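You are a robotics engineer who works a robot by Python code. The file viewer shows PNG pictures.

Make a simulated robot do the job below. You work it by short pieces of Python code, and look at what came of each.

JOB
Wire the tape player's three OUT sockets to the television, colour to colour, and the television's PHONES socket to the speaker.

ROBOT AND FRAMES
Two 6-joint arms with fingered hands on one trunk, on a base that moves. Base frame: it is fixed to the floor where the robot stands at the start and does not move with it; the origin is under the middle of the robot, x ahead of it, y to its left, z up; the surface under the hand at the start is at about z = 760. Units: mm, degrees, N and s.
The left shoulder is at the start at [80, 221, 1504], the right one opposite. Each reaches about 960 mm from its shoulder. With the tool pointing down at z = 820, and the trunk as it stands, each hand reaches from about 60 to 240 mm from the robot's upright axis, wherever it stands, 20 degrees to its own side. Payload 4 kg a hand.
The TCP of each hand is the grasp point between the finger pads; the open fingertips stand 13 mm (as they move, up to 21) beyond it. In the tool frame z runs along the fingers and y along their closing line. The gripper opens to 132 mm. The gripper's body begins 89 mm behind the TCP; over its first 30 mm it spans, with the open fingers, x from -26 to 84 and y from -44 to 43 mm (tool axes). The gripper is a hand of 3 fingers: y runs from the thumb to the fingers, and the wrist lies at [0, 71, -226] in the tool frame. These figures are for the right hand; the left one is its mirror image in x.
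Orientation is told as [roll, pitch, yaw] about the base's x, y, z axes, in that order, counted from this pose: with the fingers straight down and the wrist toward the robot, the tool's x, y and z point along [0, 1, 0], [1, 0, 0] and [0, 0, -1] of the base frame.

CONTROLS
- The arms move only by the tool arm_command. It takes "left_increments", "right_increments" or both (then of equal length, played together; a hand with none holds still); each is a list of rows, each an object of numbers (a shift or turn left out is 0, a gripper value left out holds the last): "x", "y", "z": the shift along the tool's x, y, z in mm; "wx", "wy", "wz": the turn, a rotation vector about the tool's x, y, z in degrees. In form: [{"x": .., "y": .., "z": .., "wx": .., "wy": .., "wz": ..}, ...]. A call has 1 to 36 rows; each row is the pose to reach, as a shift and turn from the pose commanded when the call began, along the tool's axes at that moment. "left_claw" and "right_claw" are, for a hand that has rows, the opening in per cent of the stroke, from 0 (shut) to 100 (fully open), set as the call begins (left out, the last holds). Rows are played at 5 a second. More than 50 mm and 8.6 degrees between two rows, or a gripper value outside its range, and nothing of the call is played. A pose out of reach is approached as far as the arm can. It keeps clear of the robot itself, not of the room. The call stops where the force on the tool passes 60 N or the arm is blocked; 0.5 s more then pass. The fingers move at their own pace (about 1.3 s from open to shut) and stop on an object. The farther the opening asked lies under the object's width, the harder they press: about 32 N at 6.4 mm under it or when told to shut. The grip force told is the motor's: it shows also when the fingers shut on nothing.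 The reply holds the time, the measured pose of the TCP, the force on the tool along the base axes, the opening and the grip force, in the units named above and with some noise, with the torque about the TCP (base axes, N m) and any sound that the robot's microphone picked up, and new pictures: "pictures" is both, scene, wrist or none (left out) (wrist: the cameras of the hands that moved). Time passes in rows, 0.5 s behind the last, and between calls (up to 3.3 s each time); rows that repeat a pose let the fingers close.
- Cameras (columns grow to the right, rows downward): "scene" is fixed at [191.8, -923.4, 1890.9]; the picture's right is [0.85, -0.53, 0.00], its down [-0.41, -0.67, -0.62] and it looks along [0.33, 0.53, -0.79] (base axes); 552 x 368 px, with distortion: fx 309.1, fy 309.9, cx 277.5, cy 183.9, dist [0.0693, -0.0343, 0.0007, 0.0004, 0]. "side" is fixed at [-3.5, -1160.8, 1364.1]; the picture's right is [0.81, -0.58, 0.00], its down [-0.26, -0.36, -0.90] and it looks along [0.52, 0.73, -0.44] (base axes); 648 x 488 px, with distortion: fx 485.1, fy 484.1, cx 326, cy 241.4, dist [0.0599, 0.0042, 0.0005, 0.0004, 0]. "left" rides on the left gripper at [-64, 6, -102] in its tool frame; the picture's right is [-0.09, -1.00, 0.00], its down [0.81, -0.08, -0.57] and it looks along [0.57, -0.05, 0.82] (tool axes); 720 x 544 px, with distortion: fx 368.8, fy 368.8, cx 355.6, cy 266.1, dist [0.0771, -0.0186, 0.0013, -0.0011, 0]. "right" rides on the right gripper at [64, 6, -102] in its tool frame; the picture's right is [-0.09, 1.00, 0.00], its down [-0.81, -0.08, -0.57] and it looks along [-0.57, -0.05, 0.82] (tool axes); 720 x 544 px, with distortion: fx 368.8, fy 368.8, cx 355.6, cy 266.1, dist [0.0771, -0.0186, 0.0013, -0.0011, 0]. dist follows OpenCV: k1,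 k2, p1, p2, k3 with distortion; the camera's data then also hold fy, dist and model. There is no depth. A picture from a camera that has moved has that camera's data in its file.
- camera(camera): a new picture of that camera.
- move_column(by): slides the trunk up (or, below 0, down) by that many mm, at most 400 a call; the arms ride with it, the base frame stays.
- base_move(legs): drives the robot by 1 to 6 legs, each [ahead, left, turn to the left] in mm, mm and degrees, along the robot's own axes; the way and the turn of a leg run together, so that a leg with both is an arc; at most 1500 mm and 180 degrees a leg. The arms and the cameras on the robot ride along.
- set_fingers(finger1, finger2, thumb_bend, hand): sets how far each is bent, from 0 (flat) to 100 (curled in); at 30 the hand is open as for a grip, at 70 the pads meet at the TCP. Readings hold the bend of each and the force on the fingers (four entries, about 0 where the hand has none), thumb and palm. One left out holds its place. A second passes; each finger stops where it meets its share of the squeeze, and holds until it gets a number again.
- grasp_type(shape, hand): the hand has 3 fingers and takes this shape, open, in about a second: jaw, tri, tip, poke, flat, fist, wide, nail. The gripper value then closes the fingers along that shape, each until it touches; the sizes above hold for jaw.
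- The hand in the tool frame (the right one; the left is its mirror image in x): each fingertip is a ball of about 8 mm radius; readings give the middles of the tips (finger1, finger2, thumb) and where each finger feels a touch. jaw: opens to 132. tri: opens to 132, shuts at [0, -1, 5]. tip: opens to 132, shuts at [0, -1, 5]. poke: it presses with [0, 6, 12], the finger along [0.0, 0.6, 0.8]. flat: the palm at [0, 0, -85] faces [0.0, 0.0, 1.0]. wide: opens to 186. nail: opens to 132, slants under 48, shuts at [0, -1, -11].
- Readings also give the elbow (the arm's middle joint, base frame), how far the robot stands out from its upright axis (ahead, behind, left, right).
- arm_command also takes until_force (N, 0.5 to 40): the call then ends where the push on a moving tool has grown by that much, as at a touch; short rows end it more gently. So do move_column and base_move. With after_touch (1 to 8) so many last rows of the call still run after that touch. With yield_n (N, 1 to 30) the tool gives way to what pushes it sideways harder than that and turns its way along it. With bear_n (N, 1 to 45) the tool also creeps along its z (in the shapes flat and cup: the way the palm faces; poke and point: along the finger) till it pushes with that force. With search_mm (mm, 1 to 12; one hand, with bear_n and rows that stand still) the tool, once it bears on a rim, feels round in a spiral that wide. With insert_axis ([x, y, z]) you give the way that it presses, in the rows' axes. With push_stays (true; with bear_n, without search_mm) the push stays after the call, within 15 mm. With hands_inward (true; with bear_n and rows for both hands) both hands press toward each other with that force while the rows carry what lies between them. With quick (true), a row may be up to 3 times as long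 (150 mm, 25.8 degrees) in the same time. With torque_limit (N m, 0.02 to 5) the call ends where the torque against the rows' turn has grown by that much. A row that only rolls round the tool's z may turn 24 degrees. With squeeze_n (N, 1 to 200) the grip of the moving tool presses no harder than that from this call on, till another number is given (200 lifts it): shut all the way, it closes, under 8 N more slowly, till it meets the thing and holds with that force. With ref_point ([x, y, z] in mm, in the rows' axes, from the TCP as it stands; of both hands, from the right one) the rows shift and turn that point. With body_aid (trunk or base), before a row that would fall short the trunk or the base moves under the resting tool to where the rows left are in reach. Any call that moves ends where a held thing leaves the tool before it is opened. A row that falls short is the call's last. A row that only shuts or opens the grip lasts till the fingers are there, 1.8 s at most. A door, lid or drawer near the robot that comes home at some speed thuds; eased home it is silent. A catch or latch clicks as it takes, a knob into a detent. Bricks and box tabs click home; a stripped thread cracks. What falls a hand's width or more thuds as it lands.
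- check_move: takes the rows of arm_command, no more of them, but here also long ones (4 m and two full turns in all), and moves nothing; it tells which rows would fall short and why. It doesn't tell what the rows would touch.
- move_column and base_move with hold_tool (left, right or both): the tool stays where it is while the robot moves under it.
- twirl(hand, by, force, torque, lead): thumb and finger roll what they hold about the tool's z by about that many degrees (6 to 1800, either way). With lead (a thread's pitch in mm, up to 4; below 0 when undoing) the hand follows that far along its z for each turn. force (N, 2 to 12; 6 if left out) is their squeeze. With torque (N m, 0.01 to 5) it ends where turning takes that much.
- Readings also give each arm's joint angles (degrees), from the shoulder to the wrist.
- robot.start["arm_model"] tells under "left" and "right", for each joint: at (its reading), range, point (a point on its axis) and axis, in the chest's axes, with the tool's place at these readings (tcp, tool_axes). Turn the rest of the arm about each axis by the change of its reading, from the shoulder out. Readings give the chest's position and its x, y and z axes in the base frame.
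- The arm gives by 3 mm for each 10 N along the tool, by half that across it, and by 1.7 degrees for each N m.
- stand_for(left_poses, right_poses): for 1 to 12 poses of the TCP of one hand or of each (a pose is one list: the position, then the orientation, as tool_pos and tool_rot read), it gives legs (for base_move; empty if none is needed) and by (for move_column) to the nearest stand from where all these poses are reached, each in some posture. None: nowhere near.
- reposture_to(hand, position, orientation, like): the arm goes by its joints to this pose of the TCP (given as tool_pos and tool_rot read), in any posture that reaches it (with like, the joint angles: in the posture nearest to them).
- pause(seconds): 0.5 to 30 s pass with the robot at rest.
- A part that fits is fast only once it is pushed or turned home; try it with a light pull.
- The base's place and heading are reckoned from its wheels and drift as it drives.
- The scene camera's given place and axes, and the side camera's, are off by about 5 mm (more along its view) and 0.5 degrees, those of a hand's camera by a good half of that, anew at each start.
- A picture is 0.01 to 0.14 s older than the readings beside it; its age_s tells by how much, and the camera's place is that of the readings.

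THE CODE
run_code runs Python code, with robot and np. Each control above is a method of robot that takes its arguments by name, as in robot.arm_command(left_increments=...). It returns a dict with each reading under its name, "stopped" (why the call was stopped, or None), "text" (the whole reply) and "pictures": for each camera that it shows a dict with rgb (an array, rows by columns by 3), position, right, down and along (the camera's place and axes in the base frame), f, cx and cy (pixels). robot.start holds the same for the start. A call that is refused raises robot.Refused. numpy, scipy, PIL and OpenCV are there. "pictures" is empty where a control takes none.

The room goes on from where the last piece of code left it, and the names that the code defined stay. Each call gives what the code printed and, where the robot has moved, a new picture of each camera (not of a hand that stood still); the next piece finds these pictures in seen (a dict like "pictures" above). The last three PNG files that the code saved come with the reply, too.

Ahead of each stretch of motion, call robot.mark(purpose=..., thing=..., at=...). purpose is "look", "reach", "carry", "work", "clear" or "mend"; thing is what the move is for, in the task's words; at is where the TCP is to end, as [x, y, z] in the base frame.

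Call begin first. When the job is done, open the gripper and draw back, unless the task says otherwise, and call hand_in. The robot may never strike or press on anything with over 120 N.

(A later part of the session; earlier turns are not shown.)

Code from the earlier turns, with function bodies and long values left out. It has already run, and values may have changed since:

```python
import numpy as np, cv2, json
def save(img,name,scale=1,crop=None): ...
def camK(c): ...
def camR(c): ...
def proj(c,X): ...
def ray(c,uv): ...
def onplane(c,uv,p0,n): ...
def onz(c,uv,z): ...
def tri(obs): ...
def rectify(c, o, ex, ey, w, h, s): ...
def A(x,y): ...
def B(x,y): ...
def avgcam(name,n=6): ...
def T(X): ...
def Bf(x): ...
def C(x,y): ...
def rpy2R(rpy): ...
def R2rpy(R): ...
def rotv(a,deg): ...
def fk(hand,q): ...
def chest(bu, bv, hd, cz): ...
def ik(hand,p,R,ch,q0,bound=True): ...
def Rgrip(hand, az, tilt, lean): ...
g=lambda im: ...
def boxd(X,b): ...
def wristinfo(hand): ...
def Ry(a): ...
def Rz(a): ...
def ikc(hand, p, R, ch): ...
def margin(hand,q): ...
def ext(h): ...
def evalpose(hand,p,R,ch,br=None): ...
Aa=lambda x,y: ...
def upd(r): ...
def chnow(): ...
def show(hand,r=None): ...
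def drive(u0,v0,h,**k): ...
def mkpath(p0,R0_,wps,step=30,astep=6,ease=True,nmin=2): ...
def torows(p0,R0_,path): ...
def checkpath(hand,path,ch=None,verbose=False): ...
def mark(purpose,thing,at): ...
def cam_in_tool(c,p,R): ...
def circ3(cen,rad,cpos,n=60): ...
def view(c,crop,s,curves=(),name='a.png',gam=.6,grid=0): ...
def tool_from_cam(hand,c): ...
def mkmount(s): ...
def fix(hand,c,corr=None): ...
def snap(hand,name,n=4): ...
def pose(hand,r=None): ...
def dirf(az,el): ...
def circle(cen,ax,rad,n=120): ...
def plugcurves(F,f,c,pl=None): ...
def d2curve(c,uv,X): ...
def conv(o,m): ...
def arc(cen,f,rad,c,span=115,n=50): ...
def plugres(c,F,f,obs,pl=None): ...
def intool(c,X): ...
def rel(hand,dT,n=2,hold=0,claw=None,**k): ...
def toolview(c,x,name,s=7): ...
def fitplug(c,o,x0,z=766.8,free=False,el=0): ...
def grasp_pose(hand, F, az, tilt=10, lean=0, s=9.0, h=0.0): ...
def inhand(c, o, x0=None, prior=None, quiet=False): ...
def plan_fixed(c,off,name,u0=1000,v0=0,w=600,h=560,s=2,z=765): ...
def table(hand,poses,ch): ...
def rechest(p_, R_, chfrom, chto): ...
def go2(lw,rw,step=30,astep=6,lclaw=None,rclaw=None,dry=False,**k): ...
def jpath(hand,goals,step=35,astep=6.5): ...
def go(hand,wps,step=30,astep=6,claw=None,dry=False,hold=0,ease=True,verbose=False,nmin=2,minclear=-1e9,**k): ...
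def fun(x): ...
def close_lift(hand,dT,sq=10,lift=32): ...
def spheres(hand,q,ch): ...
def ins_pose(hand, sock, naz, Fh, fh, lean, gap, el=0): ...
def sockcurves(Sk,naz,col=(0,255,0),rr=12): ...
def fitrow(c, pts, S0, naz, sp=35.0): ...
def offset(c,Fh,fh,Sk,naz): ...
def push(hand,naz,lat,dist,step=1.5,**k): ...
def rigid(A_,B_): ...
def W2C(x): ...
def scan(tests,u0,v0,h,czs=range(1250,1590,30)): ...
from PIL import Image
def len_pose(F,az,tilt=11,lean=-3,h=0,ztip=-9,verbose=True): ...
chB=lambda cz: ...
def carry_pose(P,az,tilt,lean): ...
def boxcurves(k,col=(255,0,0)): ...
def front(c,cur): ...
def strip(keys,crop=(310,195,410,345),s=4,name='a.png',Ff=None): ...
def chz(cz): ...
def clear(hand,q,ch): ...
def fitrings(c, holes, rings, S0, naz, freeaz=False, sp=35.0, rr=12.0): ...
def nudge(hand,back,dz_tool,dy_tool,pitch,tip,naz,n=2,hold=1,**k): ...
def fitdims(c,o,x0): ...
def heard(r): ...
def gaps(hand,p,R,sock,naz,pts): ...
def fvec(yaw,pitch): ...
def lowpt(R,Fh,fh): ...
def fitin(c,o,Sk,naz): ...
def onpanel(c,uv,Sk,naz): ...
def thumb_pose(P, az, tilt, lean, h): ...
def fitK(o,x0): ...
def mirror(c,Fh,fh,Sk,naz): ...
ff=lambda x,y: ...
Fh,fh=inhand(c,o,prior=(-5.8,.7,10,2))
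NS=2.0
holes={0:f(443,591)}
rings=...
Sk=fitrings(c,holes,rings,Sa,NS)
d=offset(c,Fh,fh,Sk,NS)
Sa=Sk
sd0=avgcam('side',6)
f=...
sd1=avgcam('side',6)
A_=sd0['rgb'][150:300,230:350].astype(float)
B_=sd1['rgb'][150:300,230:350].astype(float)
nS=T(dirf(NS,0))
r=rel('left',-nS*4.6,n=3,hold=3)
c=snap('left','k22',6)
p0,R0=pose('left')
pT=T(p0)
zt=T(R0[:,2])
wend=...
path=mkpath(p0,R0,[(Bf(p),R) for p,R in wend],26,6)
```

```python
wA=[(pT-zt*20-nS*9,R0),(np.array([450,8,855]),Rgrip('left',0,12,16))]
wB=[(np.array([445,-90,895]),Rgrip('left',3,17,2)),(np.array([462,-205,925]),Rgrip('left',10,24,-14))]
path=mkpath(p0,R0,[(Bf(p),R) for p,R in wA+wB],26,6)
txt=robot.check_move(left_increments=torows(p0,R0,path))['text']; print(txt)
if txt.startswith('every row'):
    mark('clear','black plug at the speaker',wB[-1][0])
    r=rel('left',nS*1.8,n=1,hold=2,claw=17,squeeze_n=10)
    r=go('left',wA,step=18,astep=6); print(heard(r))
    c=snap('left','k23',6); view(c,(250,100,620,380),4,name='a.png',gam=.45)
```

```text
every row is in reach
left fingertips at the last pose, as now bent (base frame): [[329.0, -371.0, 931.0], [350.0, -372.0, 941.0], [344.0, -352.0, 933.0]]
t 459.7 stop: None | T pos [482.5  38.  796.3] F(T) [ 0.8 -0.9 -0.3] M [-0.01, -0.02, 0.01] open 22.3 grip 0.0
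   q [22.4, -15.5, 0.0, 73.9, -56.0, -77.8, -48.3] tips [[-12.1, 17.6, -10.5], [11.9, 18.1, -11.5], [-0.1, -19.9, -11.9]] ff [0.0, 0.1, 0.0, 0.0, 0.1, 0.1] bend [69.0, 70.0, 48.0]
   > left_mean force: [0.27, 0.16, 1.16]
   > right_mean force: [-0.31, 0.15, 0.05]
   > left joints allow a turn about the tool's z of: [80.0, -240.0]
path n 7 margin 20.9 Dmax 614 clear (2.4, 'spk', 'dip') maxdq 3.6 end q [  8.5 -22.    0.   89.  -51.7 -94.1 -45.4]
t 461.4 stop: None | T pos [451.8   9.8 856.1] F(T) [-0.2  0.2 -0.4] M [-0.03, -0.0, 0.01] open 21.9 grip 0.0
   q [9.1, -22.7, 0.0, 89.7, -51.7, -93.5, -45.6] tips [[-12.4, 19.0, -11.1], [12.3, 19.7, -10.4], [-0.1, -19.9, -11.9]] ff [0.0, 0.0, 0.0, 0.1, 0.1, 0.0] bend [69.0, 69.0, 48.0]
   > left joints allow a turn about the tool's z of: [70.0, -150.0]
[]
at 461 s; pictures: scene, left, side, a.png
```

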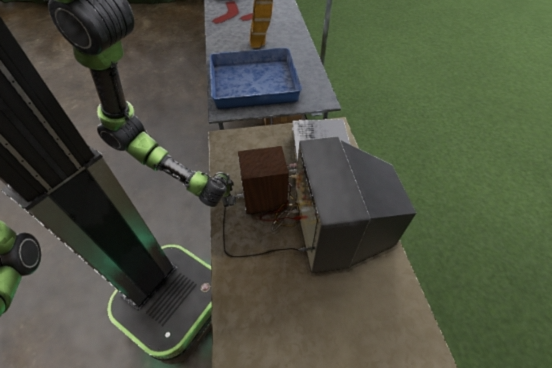

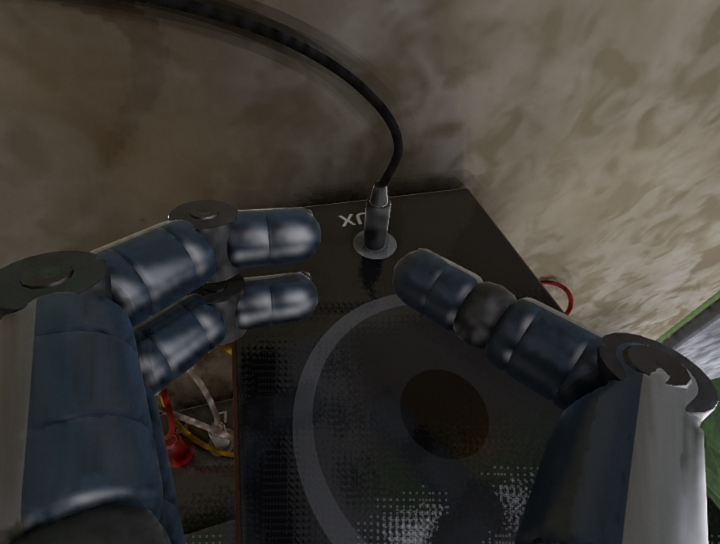

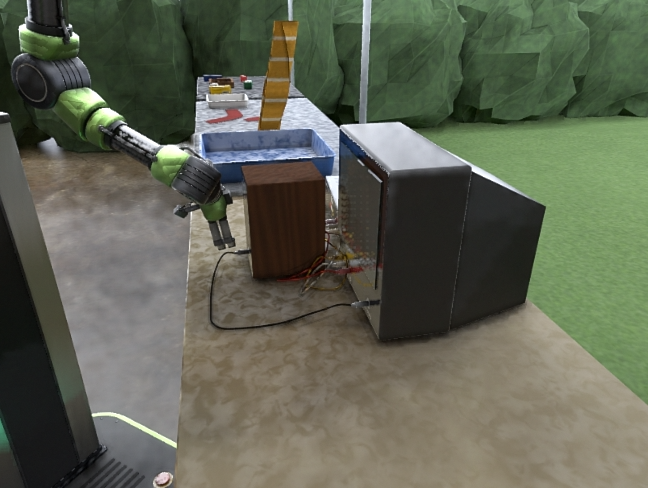

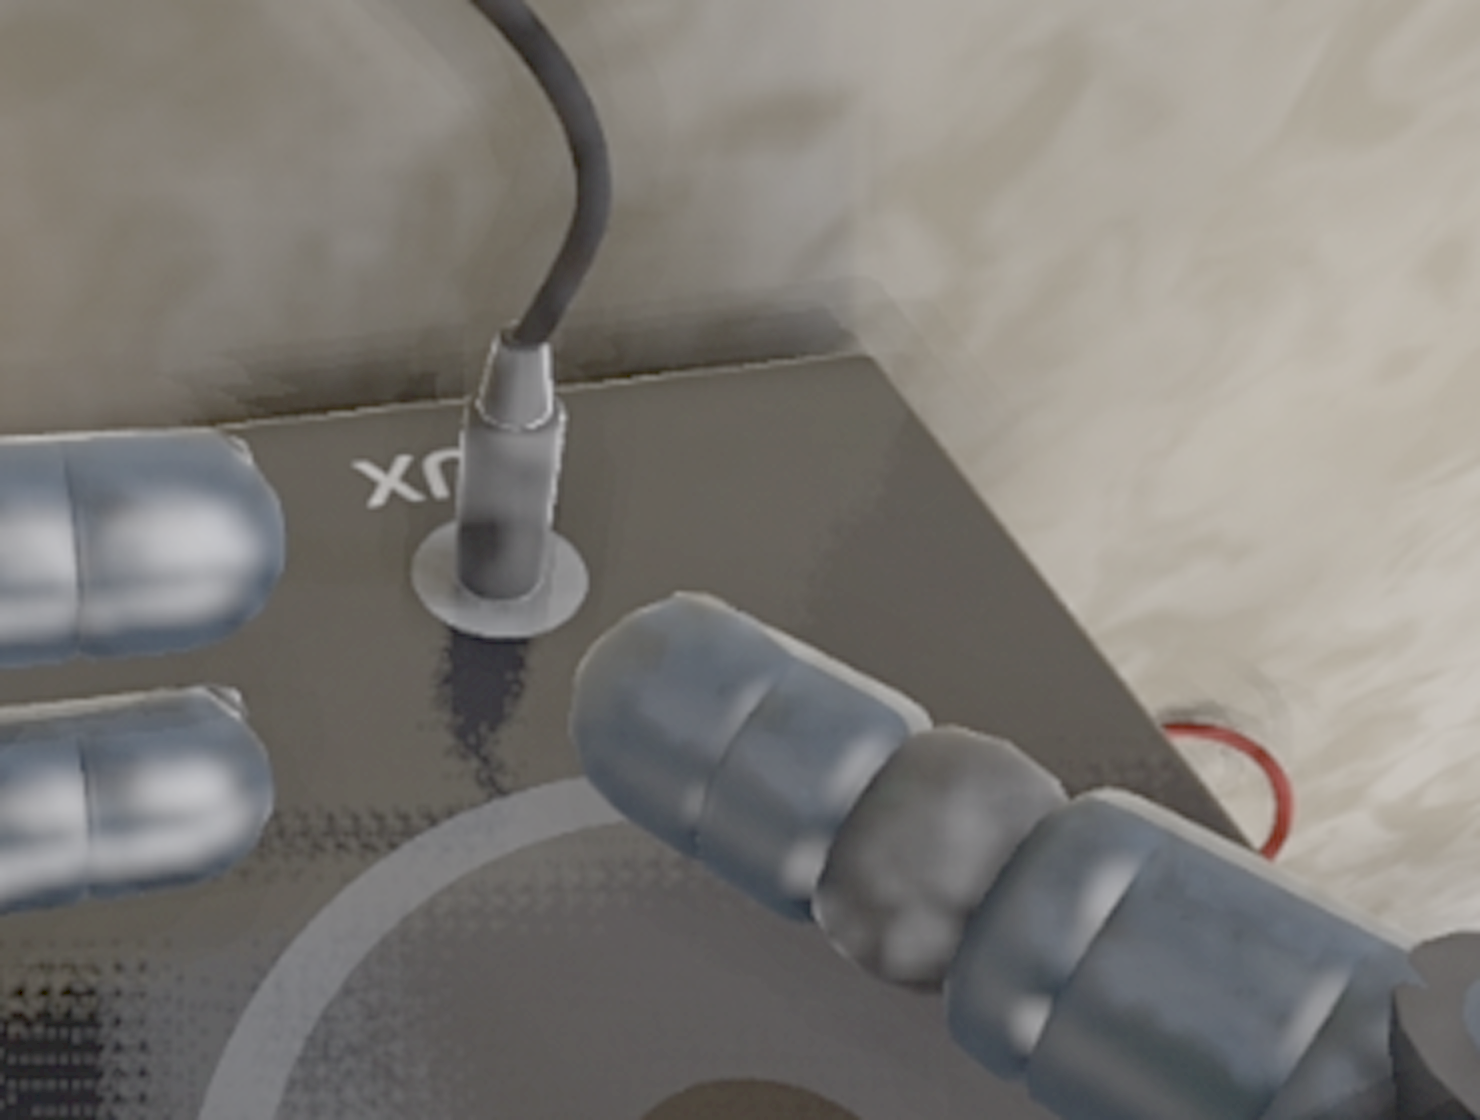

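```python
print(wB)
r=go('left',wB,step=26,astep=6,claw=100)
try:
    print(r['text'])
except Exception as e:
    print(r, e)
```

```text
[(array([445, -90, 895]), array([[ 0.9, -0.3,  0.3],
       [-0.3, -0.9, -0.1],
       [ 0.3, -0. , -1. ]])), (array([ 462, -205,  925]), array([[ 0.9, -0.2,  0.3],
       [-0.1, -0.9, -0.3],
       [ 0.4,  0.2, -0.9]]))]
path n 11 margin 10.8 Dmax 557 clear (31.1, 'spk', 'dip') maxdq 4.3 end q [ -17.6  -17.5    0.   102.5  -28.1 -103.7  -12.4]
t 464.2 stop: None | T pos [ 461.4 -206.5  925.8] F(T) [ 0.7 -0.8  0. ] M [0.02, 0.01, 0.0] open 131.3 grip 0.0
   q [-18.6, -18.0, 0.0, 103.0, -27.9, -103.8, -11.6] tips [[-12.1, 73.9, 4.9], [11.8, 74.1, 5.2], [0.3, -76.0, 3.9]] ff [0.0, 0.0, 0.0, 0.1, 0.0, 0.0] bend [30.0, 30.0, 30.0]
   > left joints allow a turn about the tool's z of: [150.0, -190.0]
clock: 464.2
left_tool_pos: [344.0, -370.4, 925.8]
left_tool_rot: [24.1, -14.0, -103.4]
left_force: [0.3, -1.0, 0.0]
left_moment: [0.02, 0.0, 0.0]
left_opening: 131.3
left_finger_force: 0.0
left_shape: nail
left_bend: [30.0, 30.0, 30.0]
left_finger forces: [0.0, 0.0, 0.0, 0.1, 0.0, 0.0]
left_fingertips: [[-12.1, 73.9, 4.9], [11.8, 74.1, 5.2], [0.3, -76.0, 3.9]]
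left_joint angles: [-18.6, -18.0, 0.0, 103.0, -27.9, -103.8, -11.6]
left_elbow: [206.9, -30.5, 1210.6]
right_tool_pos: [-344.7, -642.1, 1102.6]
right_tool_rot: [-9.1, -2.9, -9.8]
right_force: [-0.2, -0.1, 0.2]
right_moment: [-0.01, -0.01, -0.01]
right_opening: 21.9
right_finger_force: 0.1
right_shape: nail
right_bend: [68.0, 69.0, 48.0]
right_finger forces: [0.0, 0.1, 0.0, 0.0, 0.0, 0.0]
right_fingertips: [[12.1, 19.5, -10.0], [-12.1, 19.1, -11.1], [0.0, -20.4, -12.4]]
right_joint angles: [43.8, -4.7, 0.0, 122.7, -36.4, -101.0, -107.0]
right_elbow: [-184.3, -310.5, 1203.3]
left joints allow a turn about the tool's z of: [150.0, -190.0]
trunk travel left (down, up): [-831.0, 9.0]
robot x, y, heading: [-21.2, -134.9, -63.8]
stands out: [447.0, 290.0, 311.0, 583.0]
chest position: [-18.9, -138.1, 1577.6]
chest axes: [[0.4405, -0.8978, -0.001], [0.8978, 0.4405, 0.0005], [0.0, -0.0011, 1.0]]
at 464 s; pictures: scene, left, side
```

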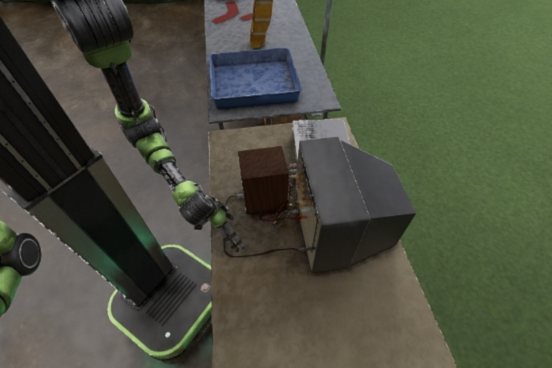

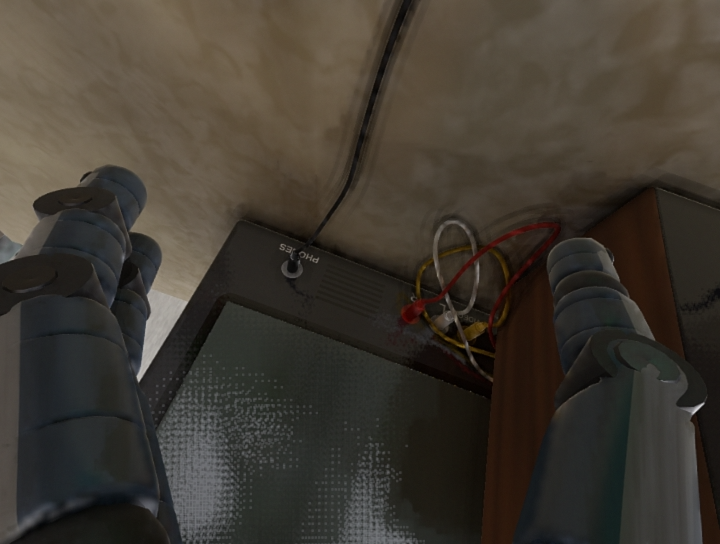

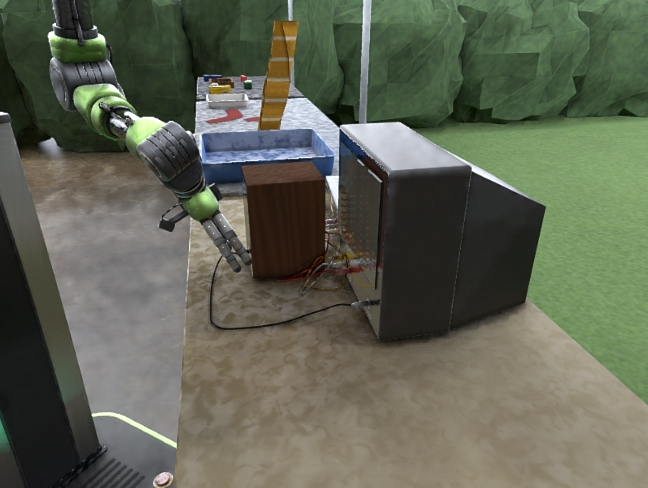

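```python
import inspect
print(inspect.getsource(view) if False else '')
from PIL import Image
def avg(c,n=12):
    ims=[]
    for i in range(n):
        r=robot.camera(camera=c)
        ims.append(r['pictures'][c]['rgb'].astype(float))
    return np.mean(ims,0)
A=avg('side'); B=avg('scene'); C=avg('left',8)
def sv(a,crop,s,name,gam=0.7):
    x0,y0,x1,y1=crop
    b=(255*(a[y0:y1,x0:x1]/255)**gam).clip(0,255).astype(np.uint8)
    Image.fromarray(b).resize(((x1-x0)*s,(y1-y0)*s),Image.BICUBIC).save(name)
sv(A,(195,170,400,345),5,'fin_side.png')
sv(B,(205,130,345,270),7,'fin_scene.png')
sv(C,(240,170,720,420),2,'fin_left.png',0.6)
```

```text
at 464 s; pictures: fin_side.png, fin_scene.png, fin_left.png
```

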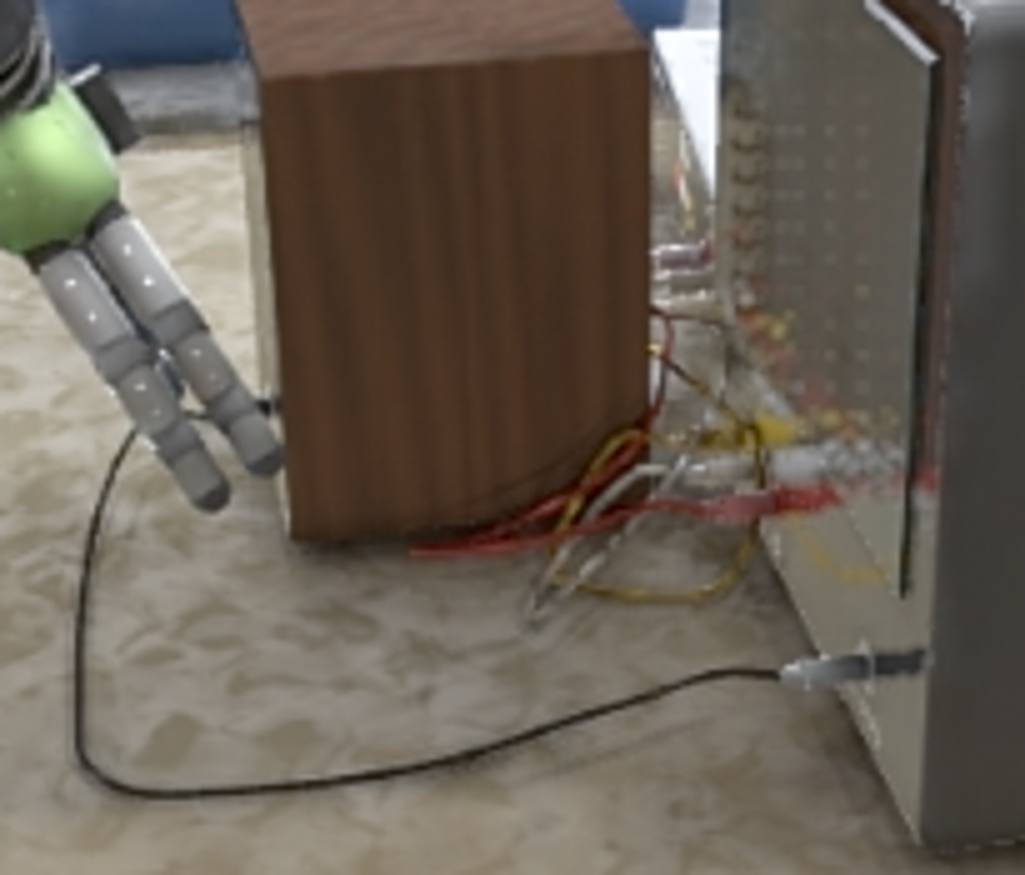

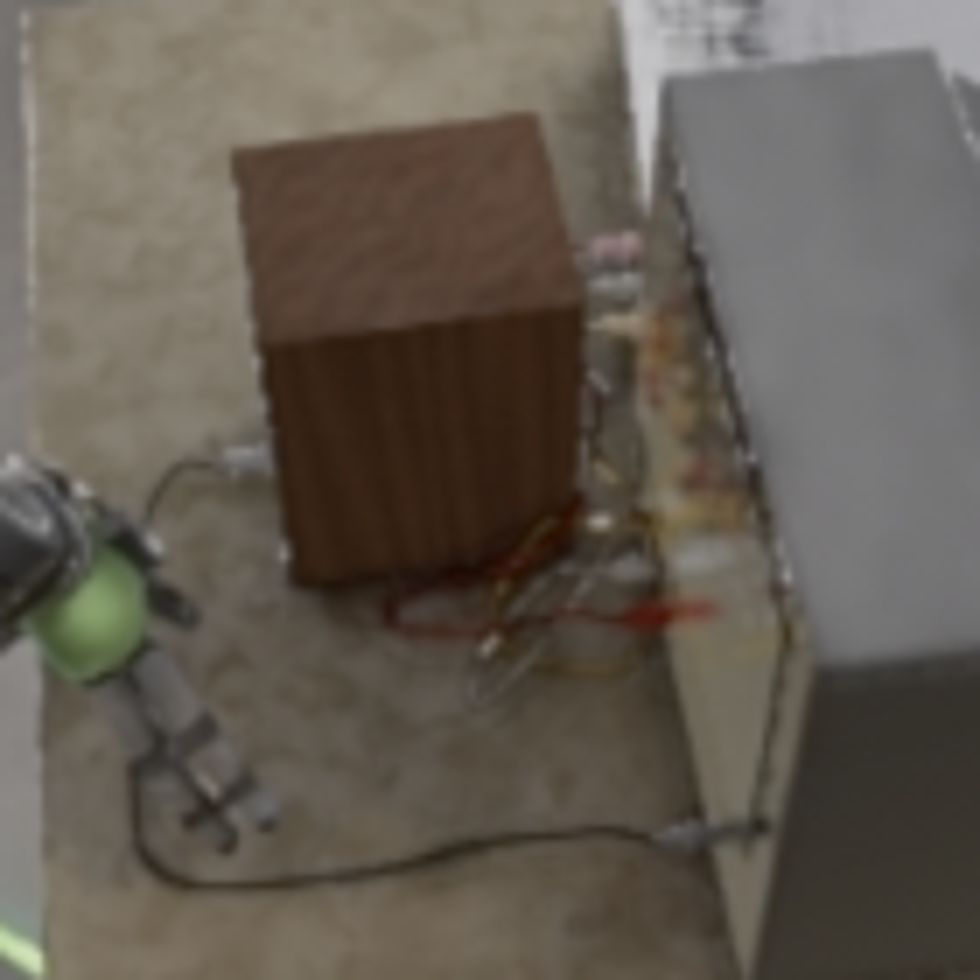

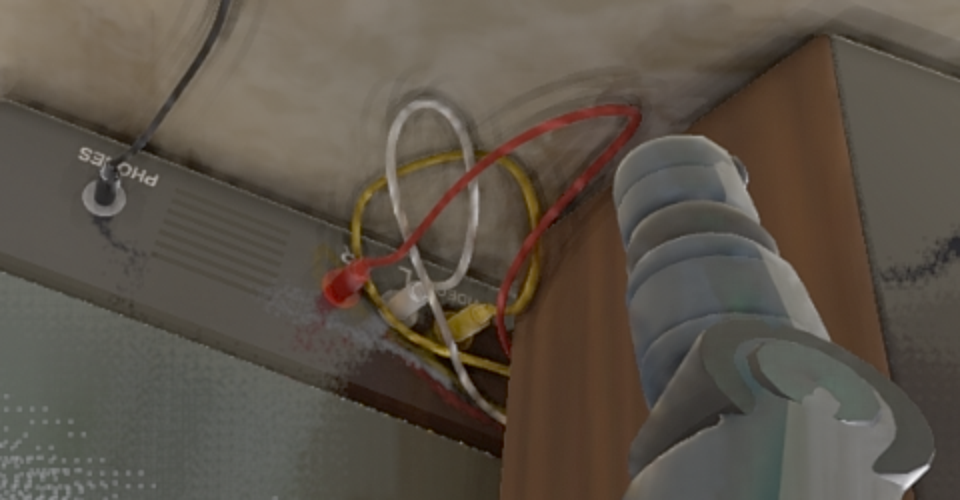

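Request:
hand_in()

```text
Handed in.
```

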